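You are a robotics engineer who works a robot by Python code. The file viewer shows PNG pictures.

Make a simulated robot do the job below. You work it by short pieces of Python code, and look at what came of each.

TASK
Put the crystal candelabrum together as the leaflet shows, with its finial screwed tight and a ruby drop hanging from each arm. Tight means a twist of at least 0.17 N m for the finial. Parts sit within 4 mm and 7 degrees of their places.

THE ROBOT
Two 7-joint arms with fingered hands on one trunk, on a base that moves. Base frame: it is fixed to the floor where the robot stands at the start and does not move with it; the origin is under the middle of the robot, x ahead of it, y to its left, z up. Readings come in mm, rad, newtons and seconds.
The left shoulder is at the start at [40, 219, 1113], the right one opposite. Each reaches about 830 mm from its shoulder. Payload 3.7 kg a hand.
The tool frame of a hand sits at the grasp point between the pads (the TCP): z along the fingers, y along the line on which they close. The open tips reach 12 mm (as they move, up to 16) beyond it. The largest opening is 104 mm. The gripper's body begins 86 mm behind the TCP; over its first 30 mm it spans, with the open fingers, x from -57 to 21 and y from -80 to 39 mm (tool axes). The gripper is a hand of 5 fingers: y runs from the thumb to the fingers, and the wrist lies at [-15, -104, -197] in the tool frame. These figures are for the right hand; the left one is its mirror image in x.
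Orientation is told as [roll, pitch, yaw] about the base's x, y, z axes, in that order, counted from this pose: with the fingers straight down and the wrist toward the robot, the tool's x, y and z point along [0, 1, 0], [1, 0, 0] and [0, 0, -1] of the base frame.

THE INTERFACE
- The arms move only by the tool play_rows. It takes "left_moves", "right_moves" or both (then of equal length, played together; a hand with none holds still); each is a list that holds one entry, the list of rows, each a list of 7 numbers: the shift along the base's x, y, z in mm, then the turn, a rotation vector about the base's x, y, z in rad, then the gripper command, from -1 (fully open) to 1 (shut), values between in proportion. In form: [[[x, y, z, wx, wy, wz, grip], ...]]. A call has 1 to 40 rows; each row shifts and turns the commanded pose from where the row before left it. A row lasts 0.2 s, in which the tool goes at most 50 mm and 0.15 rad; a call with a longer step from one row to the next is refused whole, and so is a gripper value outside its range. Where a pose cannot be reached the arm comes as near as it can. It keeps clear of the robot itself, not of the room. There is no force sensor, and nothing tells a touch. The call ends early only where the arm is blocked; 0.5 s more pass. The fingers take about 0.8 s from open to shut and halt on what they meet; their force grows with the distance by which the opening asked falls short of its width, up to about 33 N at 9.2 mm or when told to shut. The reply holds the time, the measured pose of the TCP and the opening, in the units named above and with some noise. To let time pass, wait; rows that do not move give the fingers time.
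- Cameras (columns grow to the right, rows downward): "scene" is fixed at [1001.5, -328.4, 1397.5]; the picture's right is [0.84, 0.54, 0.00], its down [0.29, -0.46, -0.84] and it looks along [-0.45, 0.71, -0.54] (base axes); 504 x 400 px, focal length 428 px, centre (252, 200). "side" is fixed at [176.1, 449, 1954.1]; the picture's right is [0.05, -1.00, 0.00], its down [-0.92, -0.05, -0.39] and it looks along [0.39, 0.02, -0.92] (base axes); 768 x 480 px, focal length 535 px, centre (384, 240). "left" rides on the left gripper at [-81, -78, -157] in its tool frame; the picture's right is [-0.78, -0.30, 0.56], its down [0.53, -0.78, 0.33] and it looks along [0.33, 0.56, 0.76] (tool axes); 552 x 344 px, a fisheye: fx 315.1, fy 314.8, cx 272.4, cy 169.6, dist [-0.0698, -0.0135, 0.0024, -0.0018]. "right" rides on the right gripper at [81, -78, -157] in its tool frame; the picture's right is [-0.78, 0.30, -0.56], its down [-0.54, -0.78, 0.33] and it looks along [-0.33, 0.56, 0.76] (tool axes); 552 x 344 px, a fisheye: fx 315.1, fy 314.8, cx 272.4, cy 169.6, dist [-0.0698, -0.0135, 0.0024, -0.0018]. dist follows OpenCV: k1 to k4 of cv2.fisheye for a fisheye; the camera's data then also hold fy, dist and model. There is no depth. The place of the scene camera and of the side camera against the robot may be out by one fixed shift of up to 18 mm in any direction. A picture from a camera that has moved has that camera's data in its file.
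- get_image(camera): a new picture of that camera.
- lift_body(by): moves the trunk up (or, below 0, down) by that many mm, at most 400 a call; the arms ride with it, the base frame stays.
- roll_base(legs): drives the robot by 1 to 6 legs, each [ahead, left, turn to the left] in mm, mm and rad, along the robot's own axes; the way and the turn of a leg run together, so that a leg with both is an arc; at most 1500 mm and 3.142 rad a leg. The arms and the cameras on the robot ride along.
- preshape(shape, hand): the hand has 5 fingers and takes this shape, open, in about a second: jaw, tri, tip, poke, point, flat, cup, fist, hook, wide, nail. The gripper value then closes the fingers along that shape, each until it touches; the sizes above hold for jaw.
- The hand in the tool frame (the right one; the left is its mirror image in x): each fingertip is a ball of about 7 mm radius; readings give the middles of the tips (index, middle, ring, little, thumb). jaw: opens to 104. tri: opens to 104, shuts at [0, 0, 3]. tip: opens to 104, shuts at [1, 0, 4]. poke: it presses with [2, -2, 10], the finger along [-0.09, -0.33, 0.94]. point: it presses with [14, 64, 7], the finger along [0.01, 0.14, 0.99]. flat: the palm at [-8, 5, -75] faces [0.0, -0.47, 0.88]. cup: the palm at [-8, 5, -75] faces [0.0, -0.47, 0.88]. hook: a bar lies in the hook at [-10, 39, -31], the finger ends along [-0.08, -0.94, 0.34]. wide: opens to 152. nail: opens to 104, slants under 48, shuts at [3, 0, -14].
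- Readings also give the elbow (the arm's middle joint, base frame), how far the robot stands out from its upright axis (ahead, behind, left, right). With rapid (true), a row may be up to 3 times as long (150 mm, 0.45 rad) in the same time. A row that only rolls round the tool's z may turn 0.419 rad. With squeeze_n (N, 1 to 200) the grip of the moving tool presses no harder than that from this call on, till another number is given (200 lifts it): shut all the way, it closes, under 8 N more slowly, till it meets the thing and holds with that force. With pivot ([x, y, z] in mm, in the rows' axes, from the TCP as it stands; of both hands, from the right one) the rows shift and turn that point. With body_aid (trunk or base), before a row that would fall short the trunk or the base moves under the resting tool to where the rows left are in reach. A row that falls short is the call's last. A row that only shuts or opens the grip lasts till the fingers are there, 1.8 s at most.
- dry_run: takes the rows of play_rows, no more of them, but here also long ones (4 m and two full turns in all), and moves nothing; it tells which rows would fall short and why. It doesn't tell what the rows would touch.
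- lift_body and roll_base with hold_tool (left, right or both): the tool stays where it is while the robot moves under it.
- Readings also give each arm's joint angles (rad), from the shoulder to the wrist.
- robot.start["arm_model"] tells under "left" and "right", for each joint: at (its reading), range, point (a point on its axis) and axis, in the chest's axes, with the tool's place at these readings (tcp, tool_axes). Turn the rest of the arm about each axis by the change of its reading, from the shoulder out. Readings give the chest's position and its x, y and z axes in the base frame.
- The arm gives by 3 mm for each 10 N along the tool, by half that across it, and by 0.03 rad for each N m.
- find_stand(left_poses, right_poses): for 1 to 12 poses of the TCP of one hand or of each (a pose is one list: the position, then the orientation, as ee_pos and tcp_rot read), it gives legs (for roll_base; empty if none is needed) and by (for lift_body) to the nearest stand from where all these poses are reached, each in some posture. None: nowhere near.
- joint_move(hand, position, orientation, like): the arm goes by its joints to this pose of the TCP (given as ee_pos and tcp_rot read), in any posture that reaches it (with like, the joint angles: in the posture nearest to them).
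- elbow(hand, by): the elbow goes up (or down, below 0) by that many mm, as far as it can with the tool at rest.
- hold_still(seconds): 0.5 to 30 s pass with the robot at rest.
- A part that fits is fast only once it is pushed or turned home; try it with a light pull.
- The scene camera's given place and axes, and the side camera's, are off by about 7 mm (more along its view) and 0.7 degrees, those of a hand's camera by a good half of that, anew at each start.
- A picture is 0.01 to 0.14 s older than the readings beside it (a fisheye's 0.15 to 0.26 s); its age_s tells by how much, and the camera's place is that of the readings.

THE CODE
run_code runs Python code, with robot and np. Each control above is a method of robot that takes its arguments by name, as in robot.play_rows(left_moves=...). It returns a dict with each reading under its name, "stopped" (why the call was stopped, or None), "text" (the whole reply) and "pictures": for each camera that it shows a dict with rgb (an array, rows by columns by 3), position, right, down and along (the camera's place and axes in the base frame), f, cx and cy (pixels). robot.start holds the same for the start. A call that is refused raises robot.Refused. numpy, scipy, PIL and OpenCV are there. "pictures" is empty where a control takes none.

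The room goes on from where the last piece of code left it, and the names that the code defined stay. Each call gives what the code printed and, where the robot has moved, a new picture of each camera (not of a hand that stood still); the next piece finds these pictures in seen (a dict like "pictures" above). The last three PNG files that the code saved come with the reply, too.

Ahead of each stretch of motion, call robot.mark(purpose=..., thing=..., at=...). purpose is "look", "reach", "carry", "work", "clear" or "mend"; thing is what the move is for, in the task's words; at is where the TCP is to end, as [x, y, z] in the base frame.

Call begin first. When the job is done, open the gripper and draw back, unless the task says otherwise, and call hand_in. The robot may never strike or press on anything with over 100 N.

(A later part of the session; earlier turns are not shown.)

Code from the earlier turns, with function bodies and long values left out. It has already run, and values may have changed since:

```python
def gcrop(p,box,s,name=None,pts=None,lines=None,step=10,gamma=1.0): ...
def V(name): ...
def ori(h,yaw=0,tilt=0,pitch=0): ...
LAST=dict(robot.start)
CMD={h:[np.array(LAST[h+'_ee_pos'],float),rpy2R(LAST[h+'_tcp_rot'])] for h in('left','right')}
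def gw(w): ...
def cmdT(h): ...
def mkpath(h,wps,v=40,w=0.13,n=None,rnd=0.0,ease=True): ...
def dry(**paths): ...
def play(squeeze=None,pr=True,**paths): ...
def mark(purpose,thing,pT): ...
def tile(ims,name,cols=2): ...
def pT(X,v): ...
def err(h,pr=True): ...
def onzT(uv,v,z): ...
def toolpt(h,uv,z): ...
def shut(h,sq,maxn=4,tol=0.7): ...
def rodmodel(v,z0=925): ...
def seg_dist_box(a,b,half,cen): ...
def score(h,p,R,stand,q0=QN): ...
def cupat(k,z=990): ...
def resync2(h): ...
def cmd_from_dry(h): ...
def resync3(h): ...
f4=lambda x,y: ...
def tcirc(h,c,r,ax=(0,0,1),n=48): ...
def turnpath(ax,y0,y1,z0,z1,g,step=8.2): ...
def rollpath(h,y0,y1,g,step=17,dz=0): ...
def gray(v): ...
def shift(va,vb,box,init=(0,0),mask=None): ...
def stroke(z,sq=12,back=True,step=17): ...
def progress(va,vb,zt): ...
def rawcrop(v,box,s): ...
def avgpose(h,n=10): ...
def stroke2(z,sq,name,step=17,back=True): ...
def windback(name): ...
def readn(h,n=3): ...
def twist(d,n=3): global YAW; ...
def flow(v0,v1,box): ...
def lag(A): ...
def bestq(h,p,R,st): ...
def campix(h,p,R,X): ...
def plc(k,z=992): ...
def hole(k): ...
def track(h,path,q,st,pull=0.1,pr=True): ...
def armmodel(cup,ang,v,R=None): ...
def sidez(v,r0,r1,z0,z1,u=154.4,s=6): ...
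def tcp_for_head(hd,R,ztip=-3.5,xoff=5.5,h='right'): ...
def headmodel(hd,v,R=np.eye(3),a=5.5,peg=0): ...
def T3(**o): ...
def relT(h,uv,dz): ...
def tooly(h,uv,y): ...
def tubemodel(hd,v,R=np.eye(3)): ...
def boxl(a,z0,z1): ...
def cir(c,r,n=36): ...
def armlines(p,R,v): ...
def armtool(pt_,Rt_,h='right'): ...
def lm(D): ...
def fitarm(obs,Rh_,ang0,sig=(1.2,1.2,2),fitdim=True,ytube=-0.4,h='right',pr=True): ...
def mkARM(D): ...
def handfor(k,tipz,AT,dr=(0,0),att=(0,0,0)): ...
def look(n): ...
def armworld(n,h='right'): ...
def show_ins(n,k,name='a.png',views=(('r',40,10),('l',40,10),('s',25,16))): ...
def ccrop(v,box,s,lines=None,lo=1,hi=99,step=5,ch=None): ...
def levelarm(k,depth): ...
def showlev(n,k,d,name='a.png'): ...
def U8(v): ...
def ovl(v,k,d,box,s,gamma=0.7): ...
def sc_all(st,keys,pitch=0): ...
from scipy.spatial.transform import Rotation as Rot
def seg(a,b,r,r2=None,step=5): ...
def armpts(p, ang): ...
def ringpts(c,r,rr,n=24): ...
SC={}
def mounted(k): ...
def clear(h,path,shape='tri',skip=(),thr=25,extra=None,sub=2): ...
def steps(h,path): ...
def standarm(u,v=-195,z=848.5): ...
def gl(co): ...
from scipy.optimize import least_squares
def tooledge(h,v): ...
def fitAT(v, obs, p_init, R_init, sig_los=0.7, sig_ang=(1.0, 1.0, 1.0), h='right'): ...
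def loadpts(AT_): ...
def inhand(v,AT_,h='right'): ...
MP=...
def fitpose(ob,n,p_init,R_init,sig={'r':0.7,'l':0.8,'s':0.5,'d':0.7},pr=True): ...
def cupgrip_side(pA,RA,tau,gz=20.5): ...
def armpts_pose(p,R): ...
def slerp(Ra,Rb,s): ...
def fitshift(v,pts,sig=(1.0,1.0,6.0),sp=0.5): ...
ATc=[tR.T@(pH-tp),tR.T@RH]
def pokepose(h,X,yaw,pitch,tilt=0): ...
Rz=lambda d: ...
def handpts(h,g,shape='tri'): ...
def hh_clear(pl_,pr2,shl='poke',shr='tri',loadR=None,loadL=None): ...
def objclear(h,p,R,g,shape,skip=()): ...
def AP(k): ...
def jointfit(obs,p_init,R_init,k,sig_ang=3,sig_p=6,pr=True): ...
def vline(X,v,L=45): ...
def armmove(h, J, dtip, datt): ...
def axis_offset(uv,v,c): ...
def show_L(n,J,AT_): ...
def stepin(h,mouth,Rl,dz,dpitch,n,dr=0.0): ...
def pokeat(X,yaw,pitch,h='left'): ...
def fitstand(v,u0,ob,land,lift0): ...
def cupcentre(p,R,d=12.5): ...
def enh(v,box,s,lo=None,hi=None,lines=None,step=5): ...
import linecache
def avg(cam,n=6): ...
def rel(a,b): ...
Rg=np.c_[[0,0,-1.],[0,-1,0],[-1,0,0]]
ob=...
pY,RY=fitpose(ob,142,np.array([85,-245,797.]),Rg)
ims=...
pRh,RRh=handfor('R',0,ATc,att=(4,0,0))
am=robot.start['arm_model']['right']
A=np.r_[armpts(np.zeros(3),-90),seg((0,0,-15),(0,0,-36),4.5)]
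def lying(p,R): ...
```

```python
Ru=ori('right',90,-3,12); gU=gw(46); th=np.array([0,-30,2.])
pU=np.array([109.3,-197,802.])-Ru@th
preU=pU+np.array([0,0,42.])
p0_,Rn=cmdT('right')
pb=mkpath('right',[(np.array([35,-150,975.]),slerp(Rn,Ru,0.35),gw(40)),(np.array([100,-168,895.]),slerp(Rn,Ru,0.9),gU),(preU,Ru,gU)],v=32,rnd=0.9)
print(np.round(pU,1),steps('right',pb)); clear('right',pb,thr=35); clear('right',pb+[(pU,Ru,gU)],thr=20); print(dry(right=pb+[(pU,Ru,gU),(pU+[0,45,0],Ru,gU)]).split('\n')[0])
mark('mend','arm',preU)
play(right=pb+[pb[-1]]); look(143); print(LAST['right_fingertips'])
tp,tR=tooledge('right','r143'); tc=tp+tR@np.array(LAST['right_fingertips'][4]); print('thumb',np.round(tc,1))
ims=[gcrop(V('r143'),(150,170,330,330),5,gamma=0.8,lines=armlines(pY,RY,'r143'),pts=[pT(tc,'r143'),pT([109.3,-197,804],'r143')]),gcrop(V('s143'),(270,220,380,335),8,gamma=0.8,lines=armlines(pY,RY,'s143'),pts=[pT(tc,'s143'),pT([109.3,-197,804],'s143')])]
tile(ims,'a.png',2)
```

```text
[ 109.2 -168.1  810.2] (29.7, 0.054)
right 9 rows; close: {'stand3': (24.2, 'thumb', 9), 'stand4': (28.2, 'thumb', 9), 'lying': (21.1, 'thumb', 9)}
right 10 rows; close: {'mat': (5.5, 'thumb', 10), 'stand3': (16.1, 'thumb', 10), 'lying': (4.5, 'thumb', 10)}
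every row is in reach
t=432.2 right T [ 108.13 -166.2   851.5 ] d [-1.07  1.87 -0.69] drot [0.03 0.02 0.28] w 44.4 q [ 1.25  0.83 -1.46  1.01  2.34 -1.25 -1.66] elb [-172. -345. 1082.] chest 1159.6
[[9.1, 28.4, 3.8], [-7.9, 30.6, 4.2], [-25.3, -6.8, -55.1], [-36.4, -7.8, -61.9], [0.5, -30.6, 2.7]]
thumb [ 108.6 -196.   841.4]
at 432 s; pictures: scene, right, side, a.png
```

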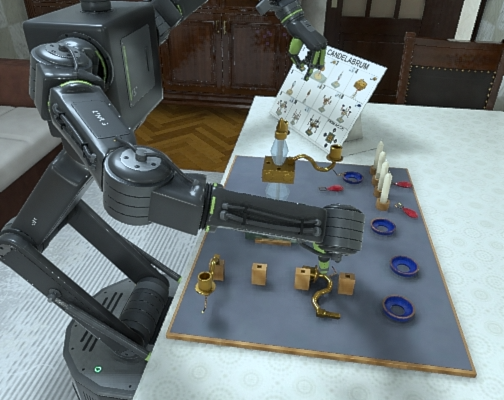

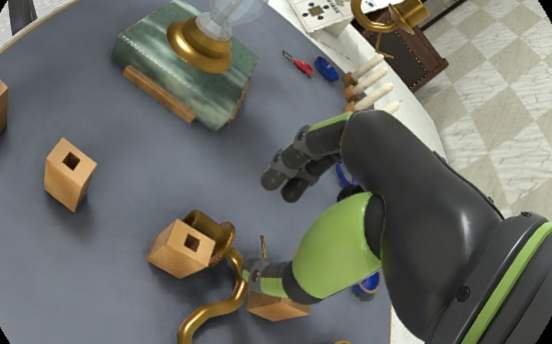

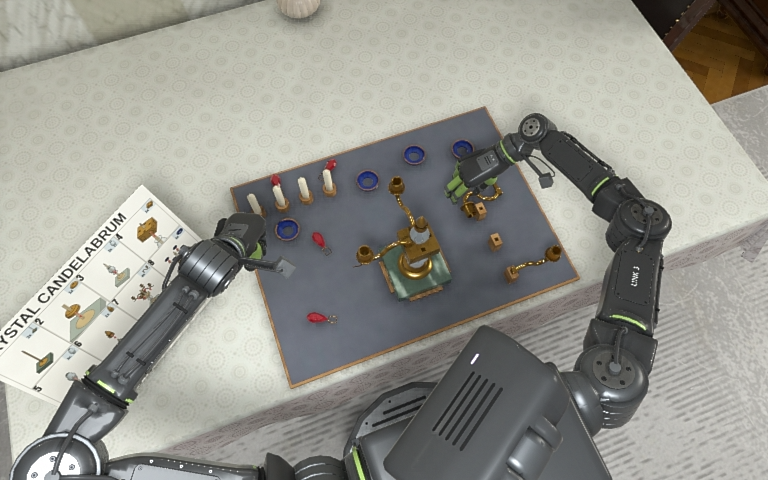

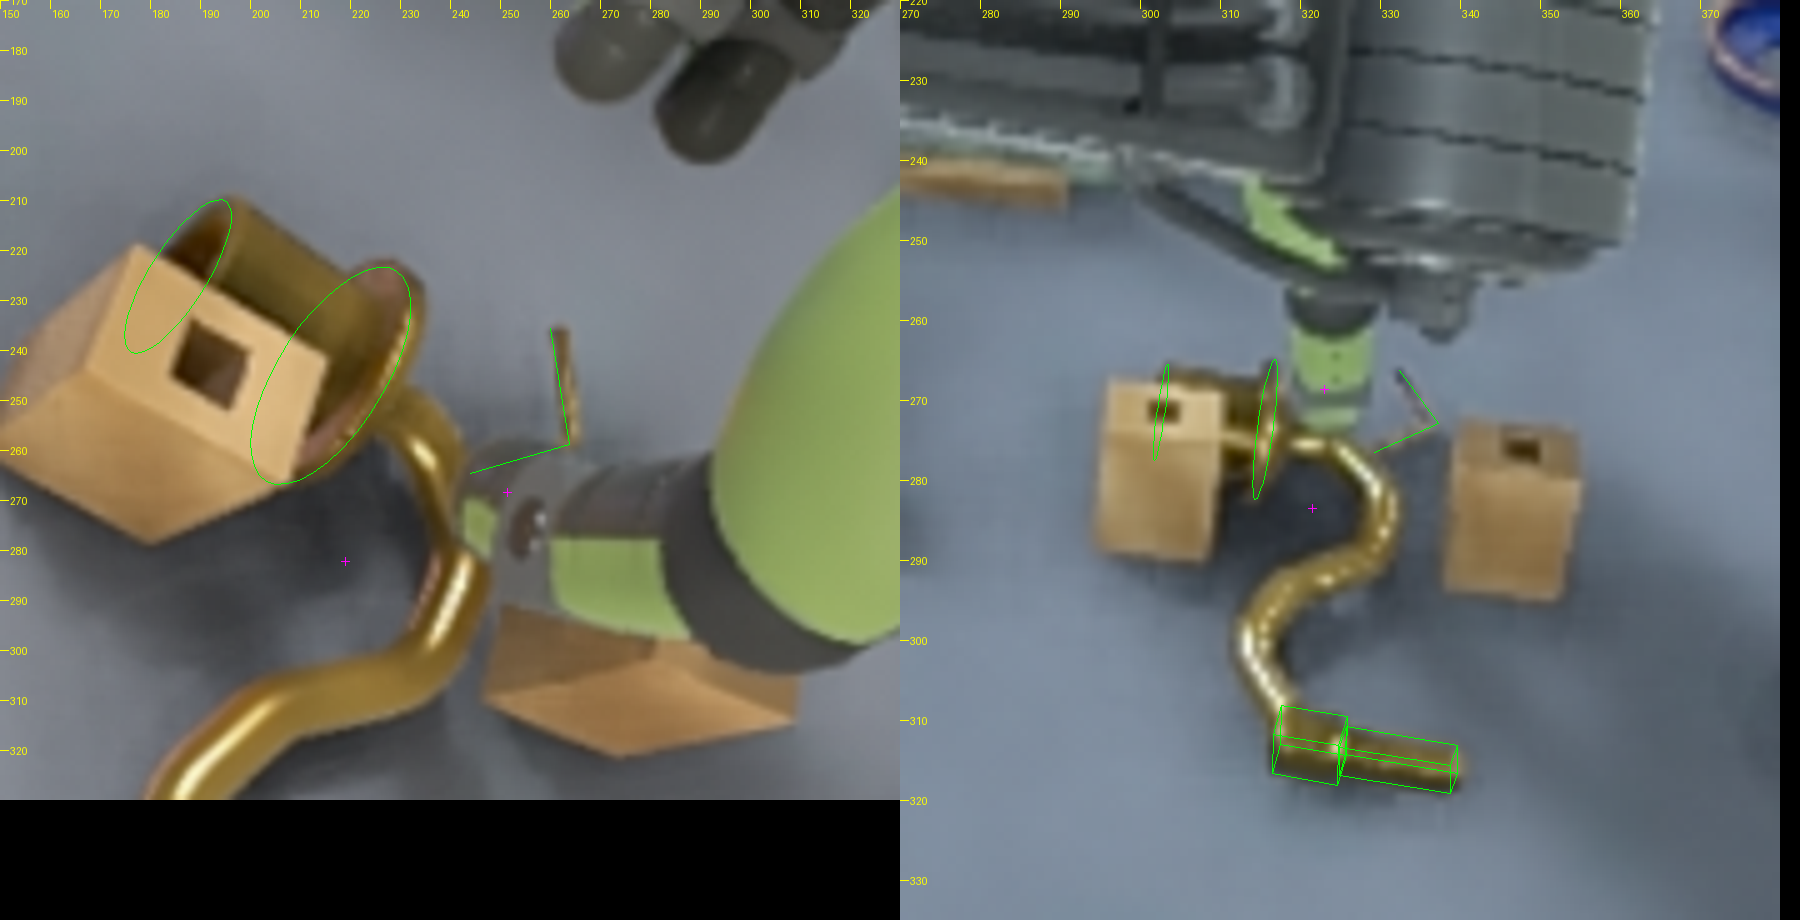

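```python
p0_,Rn=cmdT('right')
pa_=p0_+np.array([-0.5,0,-38.5]); pb_=pa_+np.array([1.0,46,0])
pb=mkpath('right',[(pa_+[0,0,4],Rn,gU),(pa_+[0,4,0],Rn,gU),(pb_,Rn,gU)],v=14,rnd=0.3)
print([np.round(p-p0_,0) for p,R,g in pb])
mark('mend','arm',pb_)
play(right=pb+[pb[-1]]); look(144); print(LAST['right_fingertips'])
ims=[gcrop(V('r144'),(150,170,330,330),5,gamma=0.8),gcrop(V('s144'),(270,220,380,335),8,gamma=0.8)]
tile(ims,'a.png',2)
```

```text
[array([-0.,  0., -3.]), array([ -0.,   0., -14.]), array([ -0.,   0., -27.]), array([ -0.,   5., -38.]), array([ -0.,  19., -38.]), array([  0.,  32., -38.]), array([  0.,  43., -38.]), array([  0.,  46., -38.])]
t=434.1 right T [ 110.18 -121.6   813.4 ] d [ 0.48  0.47 -0.29] drot [-0.08  0.02  0.4 ] w 44.9 q [ 1.2   0.75 -1.49  1.03  2.33 -1.13 -1.65] elb [-165. -322. 1065.] chest 1157.6
[[9.1, 28.4, 3.8], [-7.9, 30.6, 4.2], [-25.3, -6.8, -55.1], [-36.4, -7.8, -61.9], [0.5, -30.6, 2.7]]
at 434 s; pictures: scene, right, side, a.png
```

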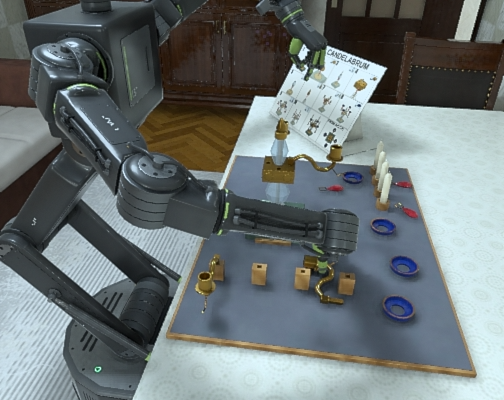

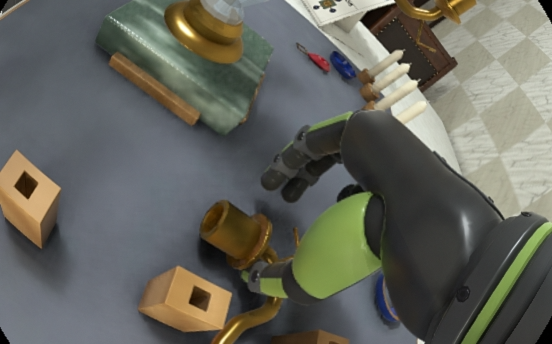

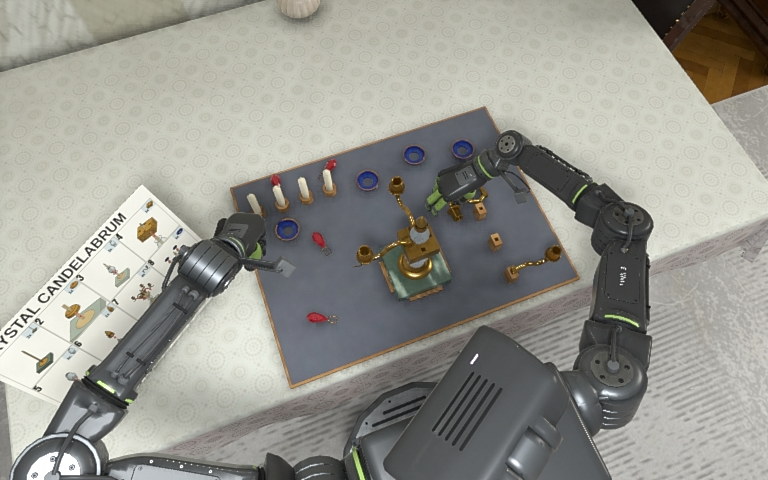

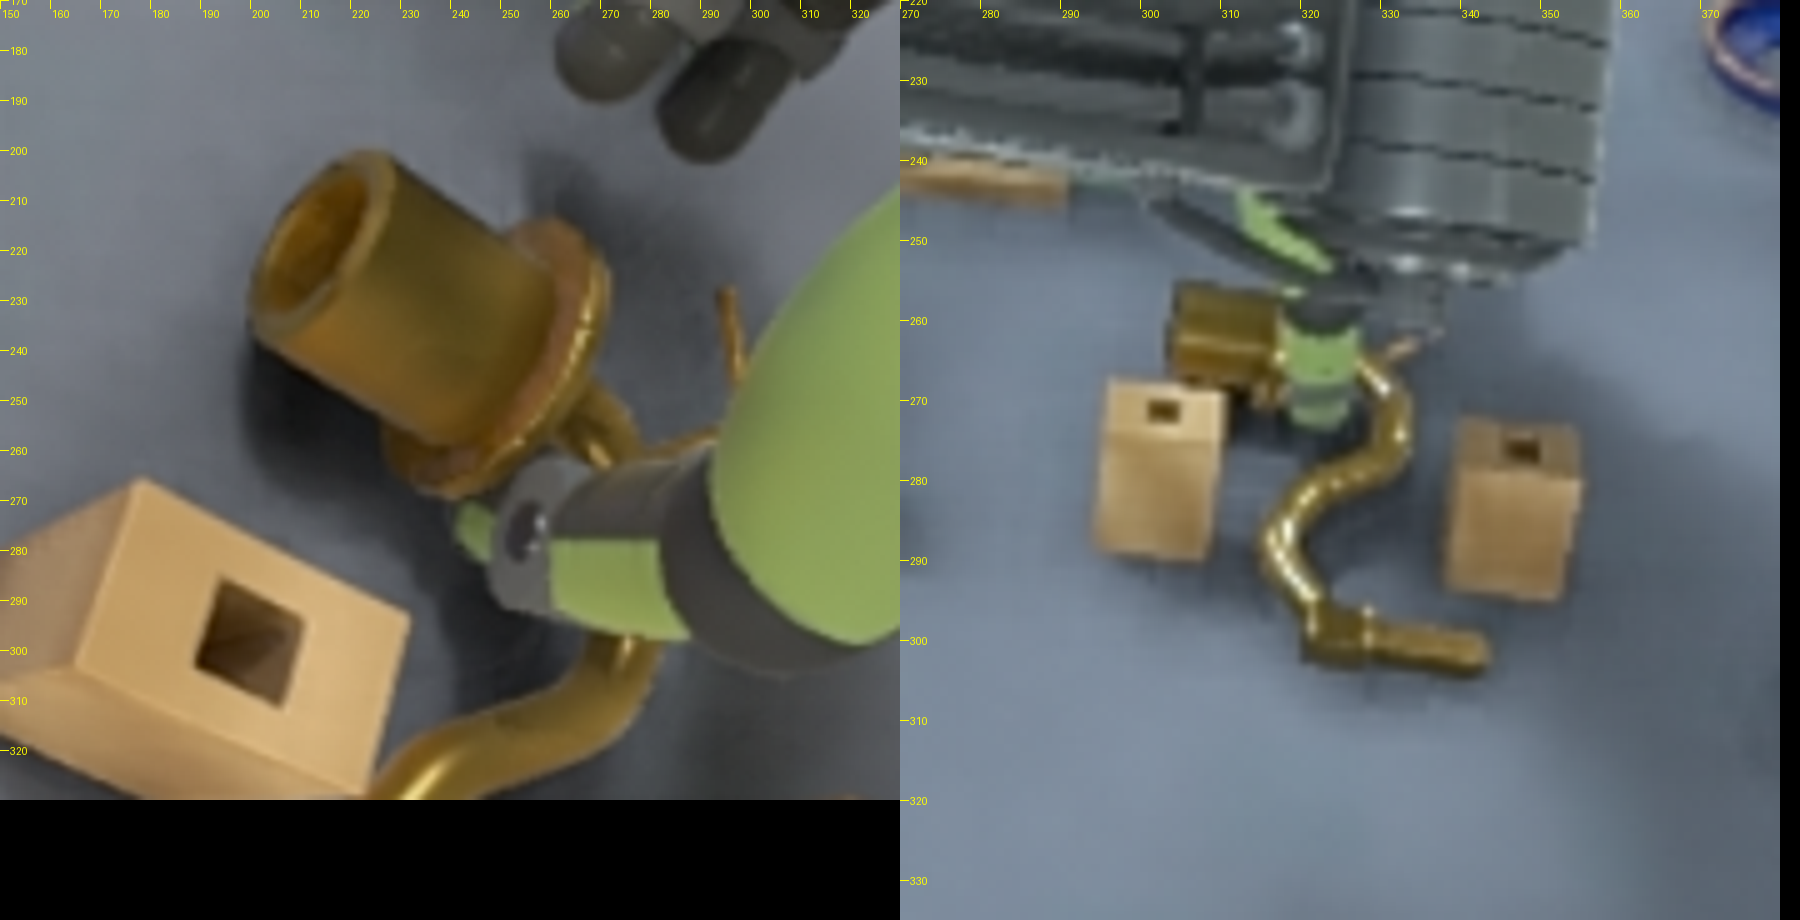

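```python
ob={'cup':{'r':(214.2,219),'s':(304,261.5)},'fl':{'r':(248.5,241),'s':(316.5,263)},'ht':{'r':(295.5,228)},'tip':{'s':(343.5,301.8)},'head':{'s':(321,299.3)}}
def fitlying(ob,n,p0,R0_):
    def res(x):
        p=p0+x[:3]; R=Rot.from_rotvec(np.radians(x[3:6])).as_matrix()@R0_
        r=[(np.array(pT(p+R@MP[k]+(x[6:9] if c=='r' else x[9:12]),c+str(n)))-np.array(uv))/0.6 for k,o in ob.items() for c,uv in o.items()]
        return np.r_[np.concatenate(r),((p+R@MP['fl'])[2]-807)/0.7,(p[2]-797)/1.0,((p+R@MP['tip'])[2]-793.7)/0.7,x[6:9]/1.5,x[9:12]/1.5]
    s=least_squares(res,np.zeros(12)); x=s.x; print('res',np.round(s.fun,1))
    return p0+x[:3],Rot.from_rotvec(np.radians(x[3:6])).as_matrix()@R0_,x[6:9]
pY,RY,shr=fitlying(ob,144,pY+[0,36,0],RY)
print(pY,shr,'\n',np.round(RY,2),'cup',pY+RY@MP['cup'])
SC['lying']=lying(pY,RY)
ims=[gcrop(V('r144'),(150,170,330,330),5,gamma=0.8,lines=armlines(pY+shr,RY,'r144')),gcrop(V('s144'),(270,220,380,335),8,gamma=0.8,lines=armlines(pY,RY,'s144'))]
tile(ims,'a.png',2)
for tau in (25,30,35,40):
    pk,Rk=cupgrip_side(pY+shr,RY,tau)
    print(tau,np.round(pk,1),np.round(score('right',pk,Rk,(-425,99.5,1158,0))[1],2)); 
    sv=dict(CMD); clear('right',[(pk-30*Rk[:,2],Rk,gw(40)),(pk-30*Rk[:,2],Rk,gw(40)),(pk,Rk,gw(40))],thr=40,sub=1)
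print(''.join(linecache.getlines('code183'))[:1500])
```

```text
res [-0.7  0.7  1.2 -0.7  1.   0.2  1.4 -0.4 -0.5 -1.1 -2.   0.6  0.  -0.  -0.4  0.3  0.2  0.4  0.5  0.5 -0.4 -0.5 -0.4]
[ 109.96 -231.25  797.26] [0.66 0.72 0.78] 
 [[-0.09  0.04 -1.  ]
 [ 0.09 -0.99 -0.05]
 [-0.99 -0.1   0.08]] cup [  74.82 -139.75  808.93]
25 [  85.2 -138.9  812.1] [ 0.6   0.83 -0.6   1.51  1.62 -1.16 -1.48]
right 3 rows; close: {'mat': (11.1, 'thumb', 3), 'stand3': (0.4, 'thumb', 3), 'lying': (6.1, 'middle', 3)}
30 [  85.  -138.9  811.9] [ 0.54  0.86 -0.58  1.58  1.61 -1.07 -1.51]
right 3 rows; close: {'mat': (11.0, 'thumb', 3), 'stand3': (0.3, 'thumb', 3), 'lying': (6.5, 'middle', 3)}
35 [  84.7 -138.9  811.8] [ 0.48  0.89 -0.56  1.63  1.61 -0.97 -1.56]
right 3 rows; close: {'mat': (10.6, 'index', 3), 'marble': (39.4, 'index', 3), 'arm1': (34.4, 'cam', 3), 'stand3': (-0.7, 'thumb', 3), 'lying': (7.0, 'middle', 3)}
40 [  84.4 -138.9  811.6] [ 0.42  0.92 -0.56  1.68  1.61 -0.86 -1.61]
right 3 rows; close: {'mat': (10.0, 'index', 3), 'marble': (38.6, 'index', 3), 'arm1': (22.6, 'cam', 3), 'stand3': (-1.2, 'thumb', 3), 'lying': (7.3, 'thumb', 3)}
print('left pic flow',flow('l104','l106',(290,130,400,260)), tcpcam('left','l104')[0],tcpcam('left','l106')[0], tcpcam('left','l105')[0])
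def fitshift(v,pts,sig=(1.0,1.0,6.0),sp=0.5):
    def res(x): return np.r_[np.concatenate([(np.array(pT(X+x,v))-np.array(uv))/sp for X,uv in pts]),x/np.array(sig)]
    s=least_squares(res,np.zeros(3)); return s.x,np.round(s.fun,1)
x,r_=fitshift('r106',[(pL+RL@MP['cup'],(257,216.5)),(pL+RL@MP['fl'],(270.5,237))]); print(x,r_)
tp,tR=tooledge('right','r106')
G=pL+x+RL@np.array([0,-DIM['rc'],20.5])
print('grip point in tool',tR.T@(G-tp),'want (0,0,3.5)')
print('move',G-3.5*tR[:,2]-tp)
at 434 s; pictures: a.png
```

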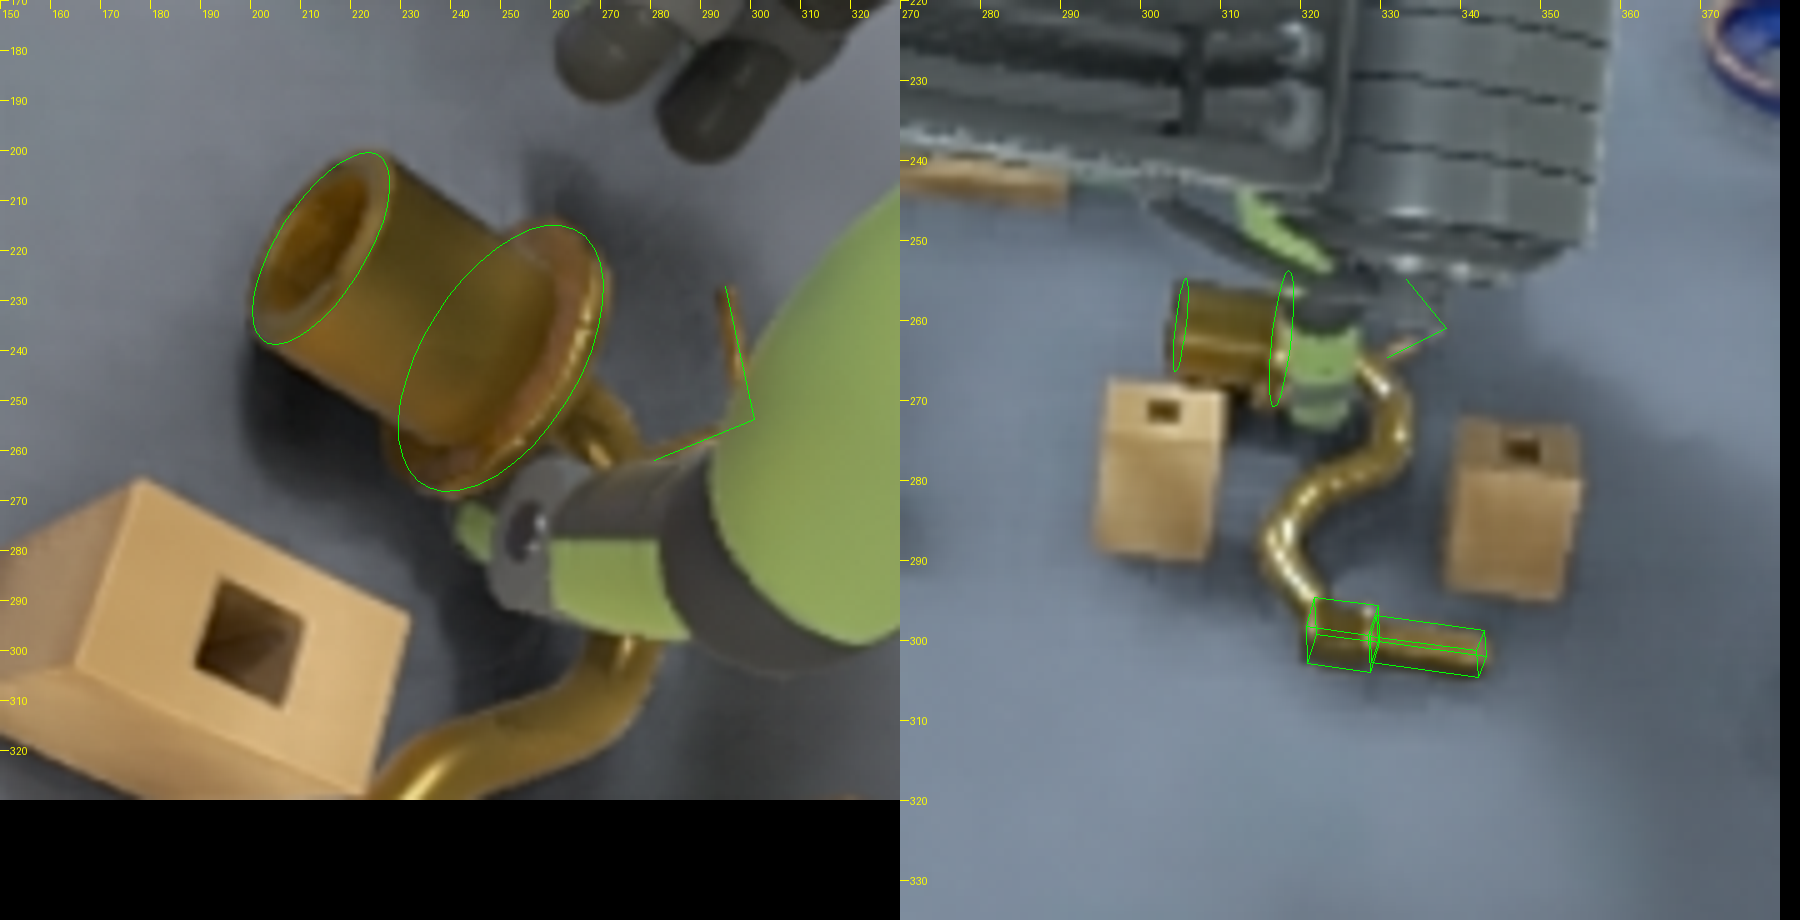

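```python
def sidegrip(pA,RA,tau,gz,spin):
    pk,Rk=cupgrip_side(pA,RA,tau,gz); G=pk+3.5*Rk[:,2]
    Rk=Rot.from_rotvec(np.radians(spin)*RA[:,2]).as_matrix()@Rk
    return G-3.5*Rk[:,2],Rk
for sp in (-8,8):
    pk,Rk=sidegrip(pY+shr,RY,35,20.3,sp); print(sp,np.round(Rk[:,1],2))
sp=-8 if sidegrip(pY+shr,RY,35,20.3,-8)[1][2,1]<sidegrip(pY+shr,RY,35,20.3,8)[1][2,1] else 8
pk,Rk=sidegrip(pY+shr,RY,35,20.3,sp)
g=gw(38); prek=pk-20*Rk[:,2]
p0_,Rn=cmdT('right')
pb=mkpath('right',[(p0_+[0,-7,12],Rn,gU),(p0_+[-12,-13,27],slerp(Rn,Rk,0.4),gw(42)),(prek,Rk,g)],v=14,w=0.1,rnd=0.7)
clear('right',pb,thr=25); clear('right',pb+[(pk,Rk,g)],thr=25); print(dry(right=pb+[(pk,Rk,g)]).split('\n')[0], steps('right',pb))
```

```text
-8 [-0.03  0.97  0.23]
8 [-0.05  1.   -0.04]
right 9 rows; close: {'mat': (10.3, 'thumb', 1), 'stand3': (11.0, 'thumb', 9), 'lying': (-3.7, 'thumb', 1)}
right 10 rows; close: {'mat': (6.9, 'index', 10), 'stand3': (5.4, 'thumb', 10), 'lying': (-3.7, 'thumb', 1)}
every row is in reach (9.2, 0.091)
at 434 s; pictures: scene, side
```

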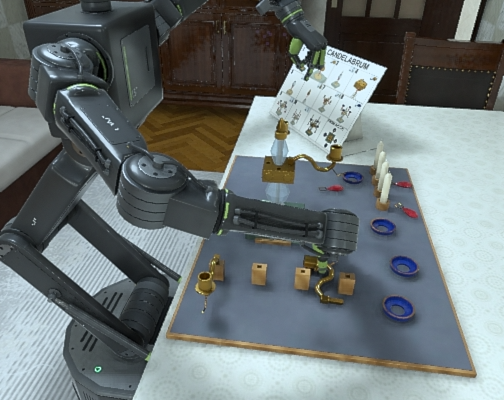

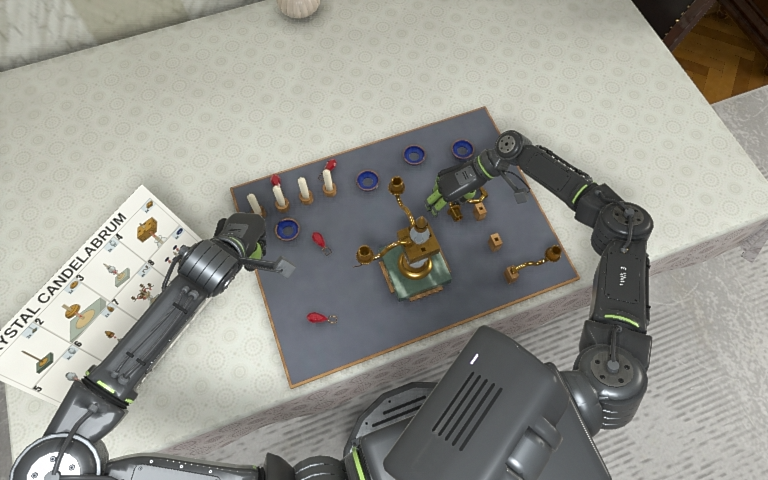

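```python
mark('mend','arm',prek)
play(right=pb+[pb[-1]]); look(145); print(LAST['right_fingertips'])
tp,tR=tooledge('right','r145')
tips=[tp+tR@np.array(t) for t in np.array(LAST['right_fingertips'])[[0,1,4]]]
ims=[gcrop(V('r145'),(180,150,340,310),5.5,gamma=0.8,lines=armlines(pY+shr,RY,'r145'),pts=[pT(t,'r145') for t in tips]),gcrop(V('s145'),(260,220,370,335),8,gamma=0.8,lines=armlines(pY,RY,'s145'),pts=[pT(t,'s145') for t in tips])]
tile(ims,'a.png',2)
print(flow('s144','s145',(315,280,346,306)))
```

```text
t=437.0 right T [  76.97 -137.2   828.8 ] d [ 2.18  1.04 -0.26] drot [0.14 0.1  0.03] w 38.1 q [ 1.25  1.09 -1.63  1.73  1.82 -0.56 -1.45] elb [-236. -393. 1101.] chest 1157.7
[[9.3, 26.3, 3.3], [-8.7, 26.7, 4.4], [-25.3, -6.8, -55.1], [-36.4, -7.8, -61.9], [-0.1, -27.5, 3.0]]
(array([-0.03,  0.28], dtype=float32), 0.707)
at 437 s; pictures: scene, right, side, a.png
```

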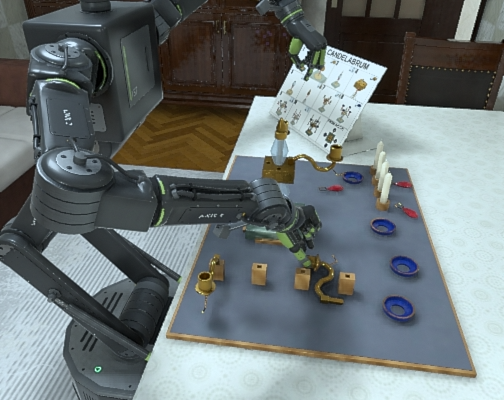

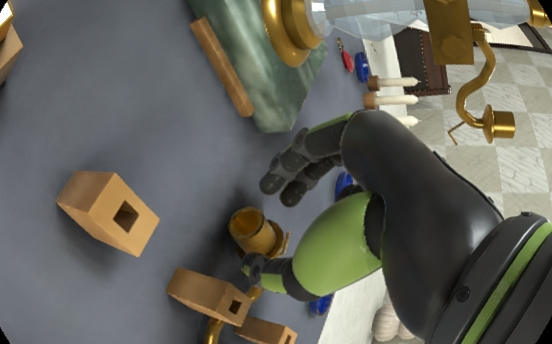

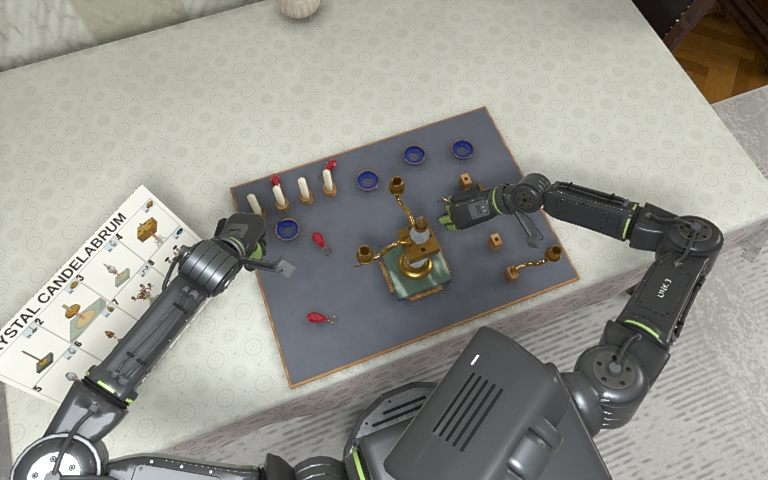

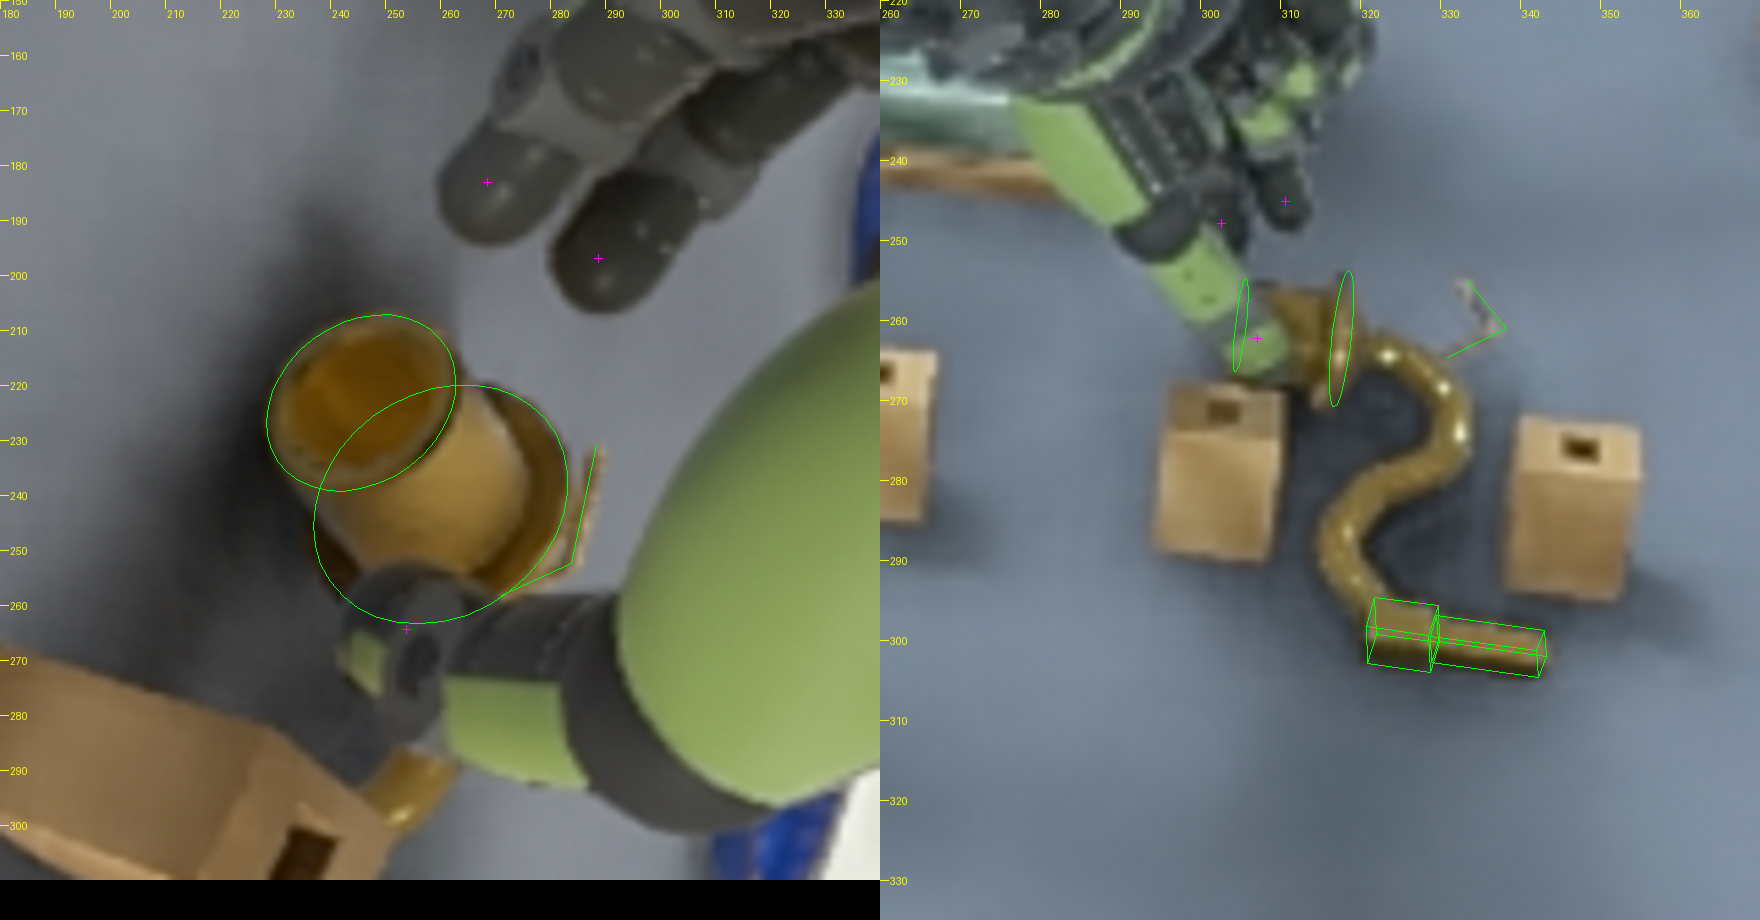

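```python
p0_,Rn=cmdT('right'); tgt=p0_+(pk-tp); print(np.round(pk-tp,1))
mark('mend','arm',tgt)
pb=mkpath('right',[(tgt,Rn,gw(35))],v=9)
play(right=pb+[pb[-1]]); look(146); print(LAST['right_fingertips'])
tp,tR=tooledge('right','r146')
tips=[tp+tR@np.array(t) for t in np.array(LAST['right_fingertips'])[[0,1,4]]]
ims=[gcrop(V('r146'),(210,160,330,280),7.5,gamma=0.8,lines=armlines(pY+shr,RY,'r146'),pts=[pT(t,'r146') for t in tips]),gcrop(V('s146'),(280,230,360,310),11,gamma=0.8,lines=armlines(pY,RY,'s146'),pts=[pT(t,'s146') for t in tips])]
tile(ims,'a.png',2)
print([np.round(RY.T@(t-pY-shr)-MP['cup'],1) for t in tips])
```

```text
[  9.2  -1.2 -16. ]
t=438.2 right T [  84.71 -136.89  812.3 ] d [ 0.73  2.56 -0.78] drot [ 0.14  0.1  -0.09] w 35.3 q [ 1.21  1.06 -1.62  1.67  1.85 -0.55 -1.5 ] elb [-228. -387. 1093.] chest 1157.7
[[9.0, 24.7, 4.0], [-9.6, 25.0, 3.1], [-25.3, -6.8, -55.1], [-36.4, -7.8, -61.9], [0.4, -25.7, 2.7]]
[array([  8.8, -24.1,  -5.4]), array([ -2.5, -26. , -20.1]), array([ -4.2,  25. , -11.7])]
at 438 s; pictures: scene, right, side, a.png
```

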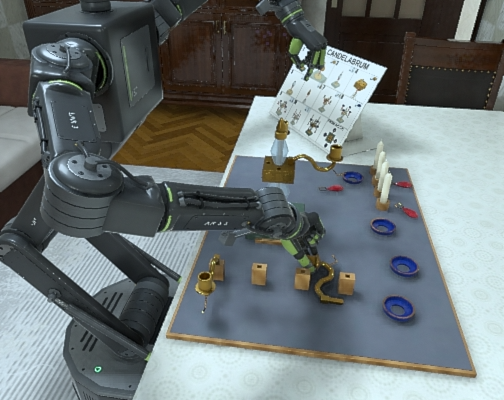

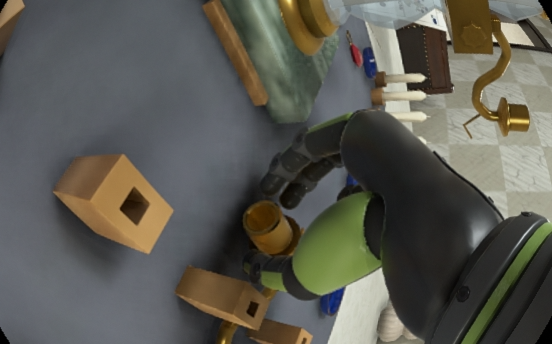

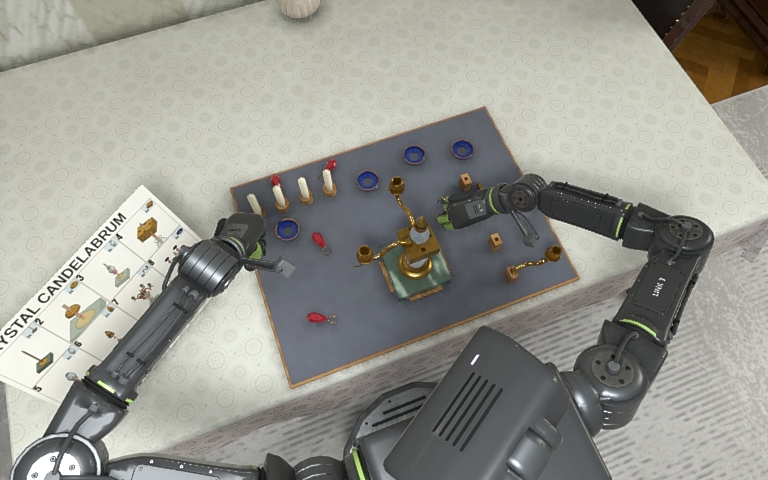

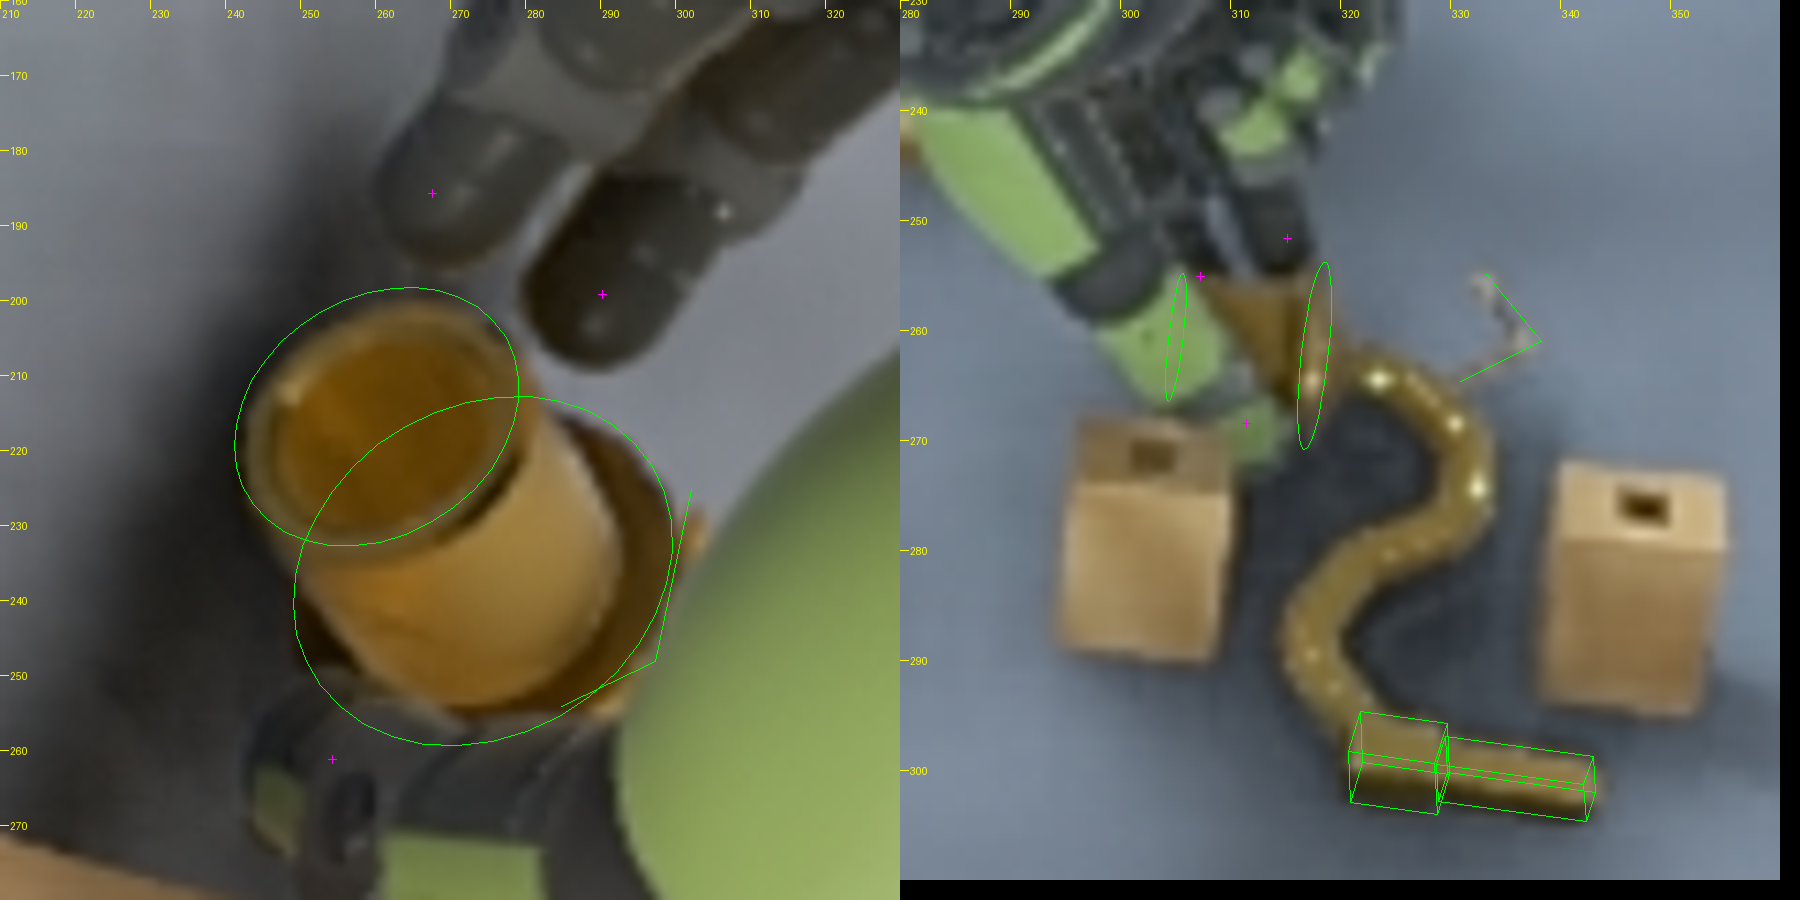

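```python
mark('mend','arm',cmdT('right')[0])
shut('right',22)
look(147); err('right')
ims=[gcrop(V(v),(210,160,330,280),7,gamma=0.8) for v in ('r107','r147','r108')]
tile(ims,'a.png',3)
```

```text
widths [19.6, 19.6] [[8.9, 13.0, 4.0], [-7.0, 17.7, 4.8], [-22.8, -7.5, -64.1], [-36.1, -6.4, -69.2], [-0.3, -15.8, 2.2]]
t=440.2 right T [  85.2  -138.21  812.3 ] d [ 1.22  1.24 -0.78] drot [ 0.04 -0.02 -0.14] w 19.6 q [ 1.21  1.06 -1.62  1.67  1.85 -0.55 -1.5 ] elb [-229. -388. 1090.] chest 1157.7
right cam-based TCP [  84.81 -139.    811.73] err [ 0.84  0.45 -1.35] [-0.08  0.06 -0.02]
at 440 s; pictures: scene, right, side
```

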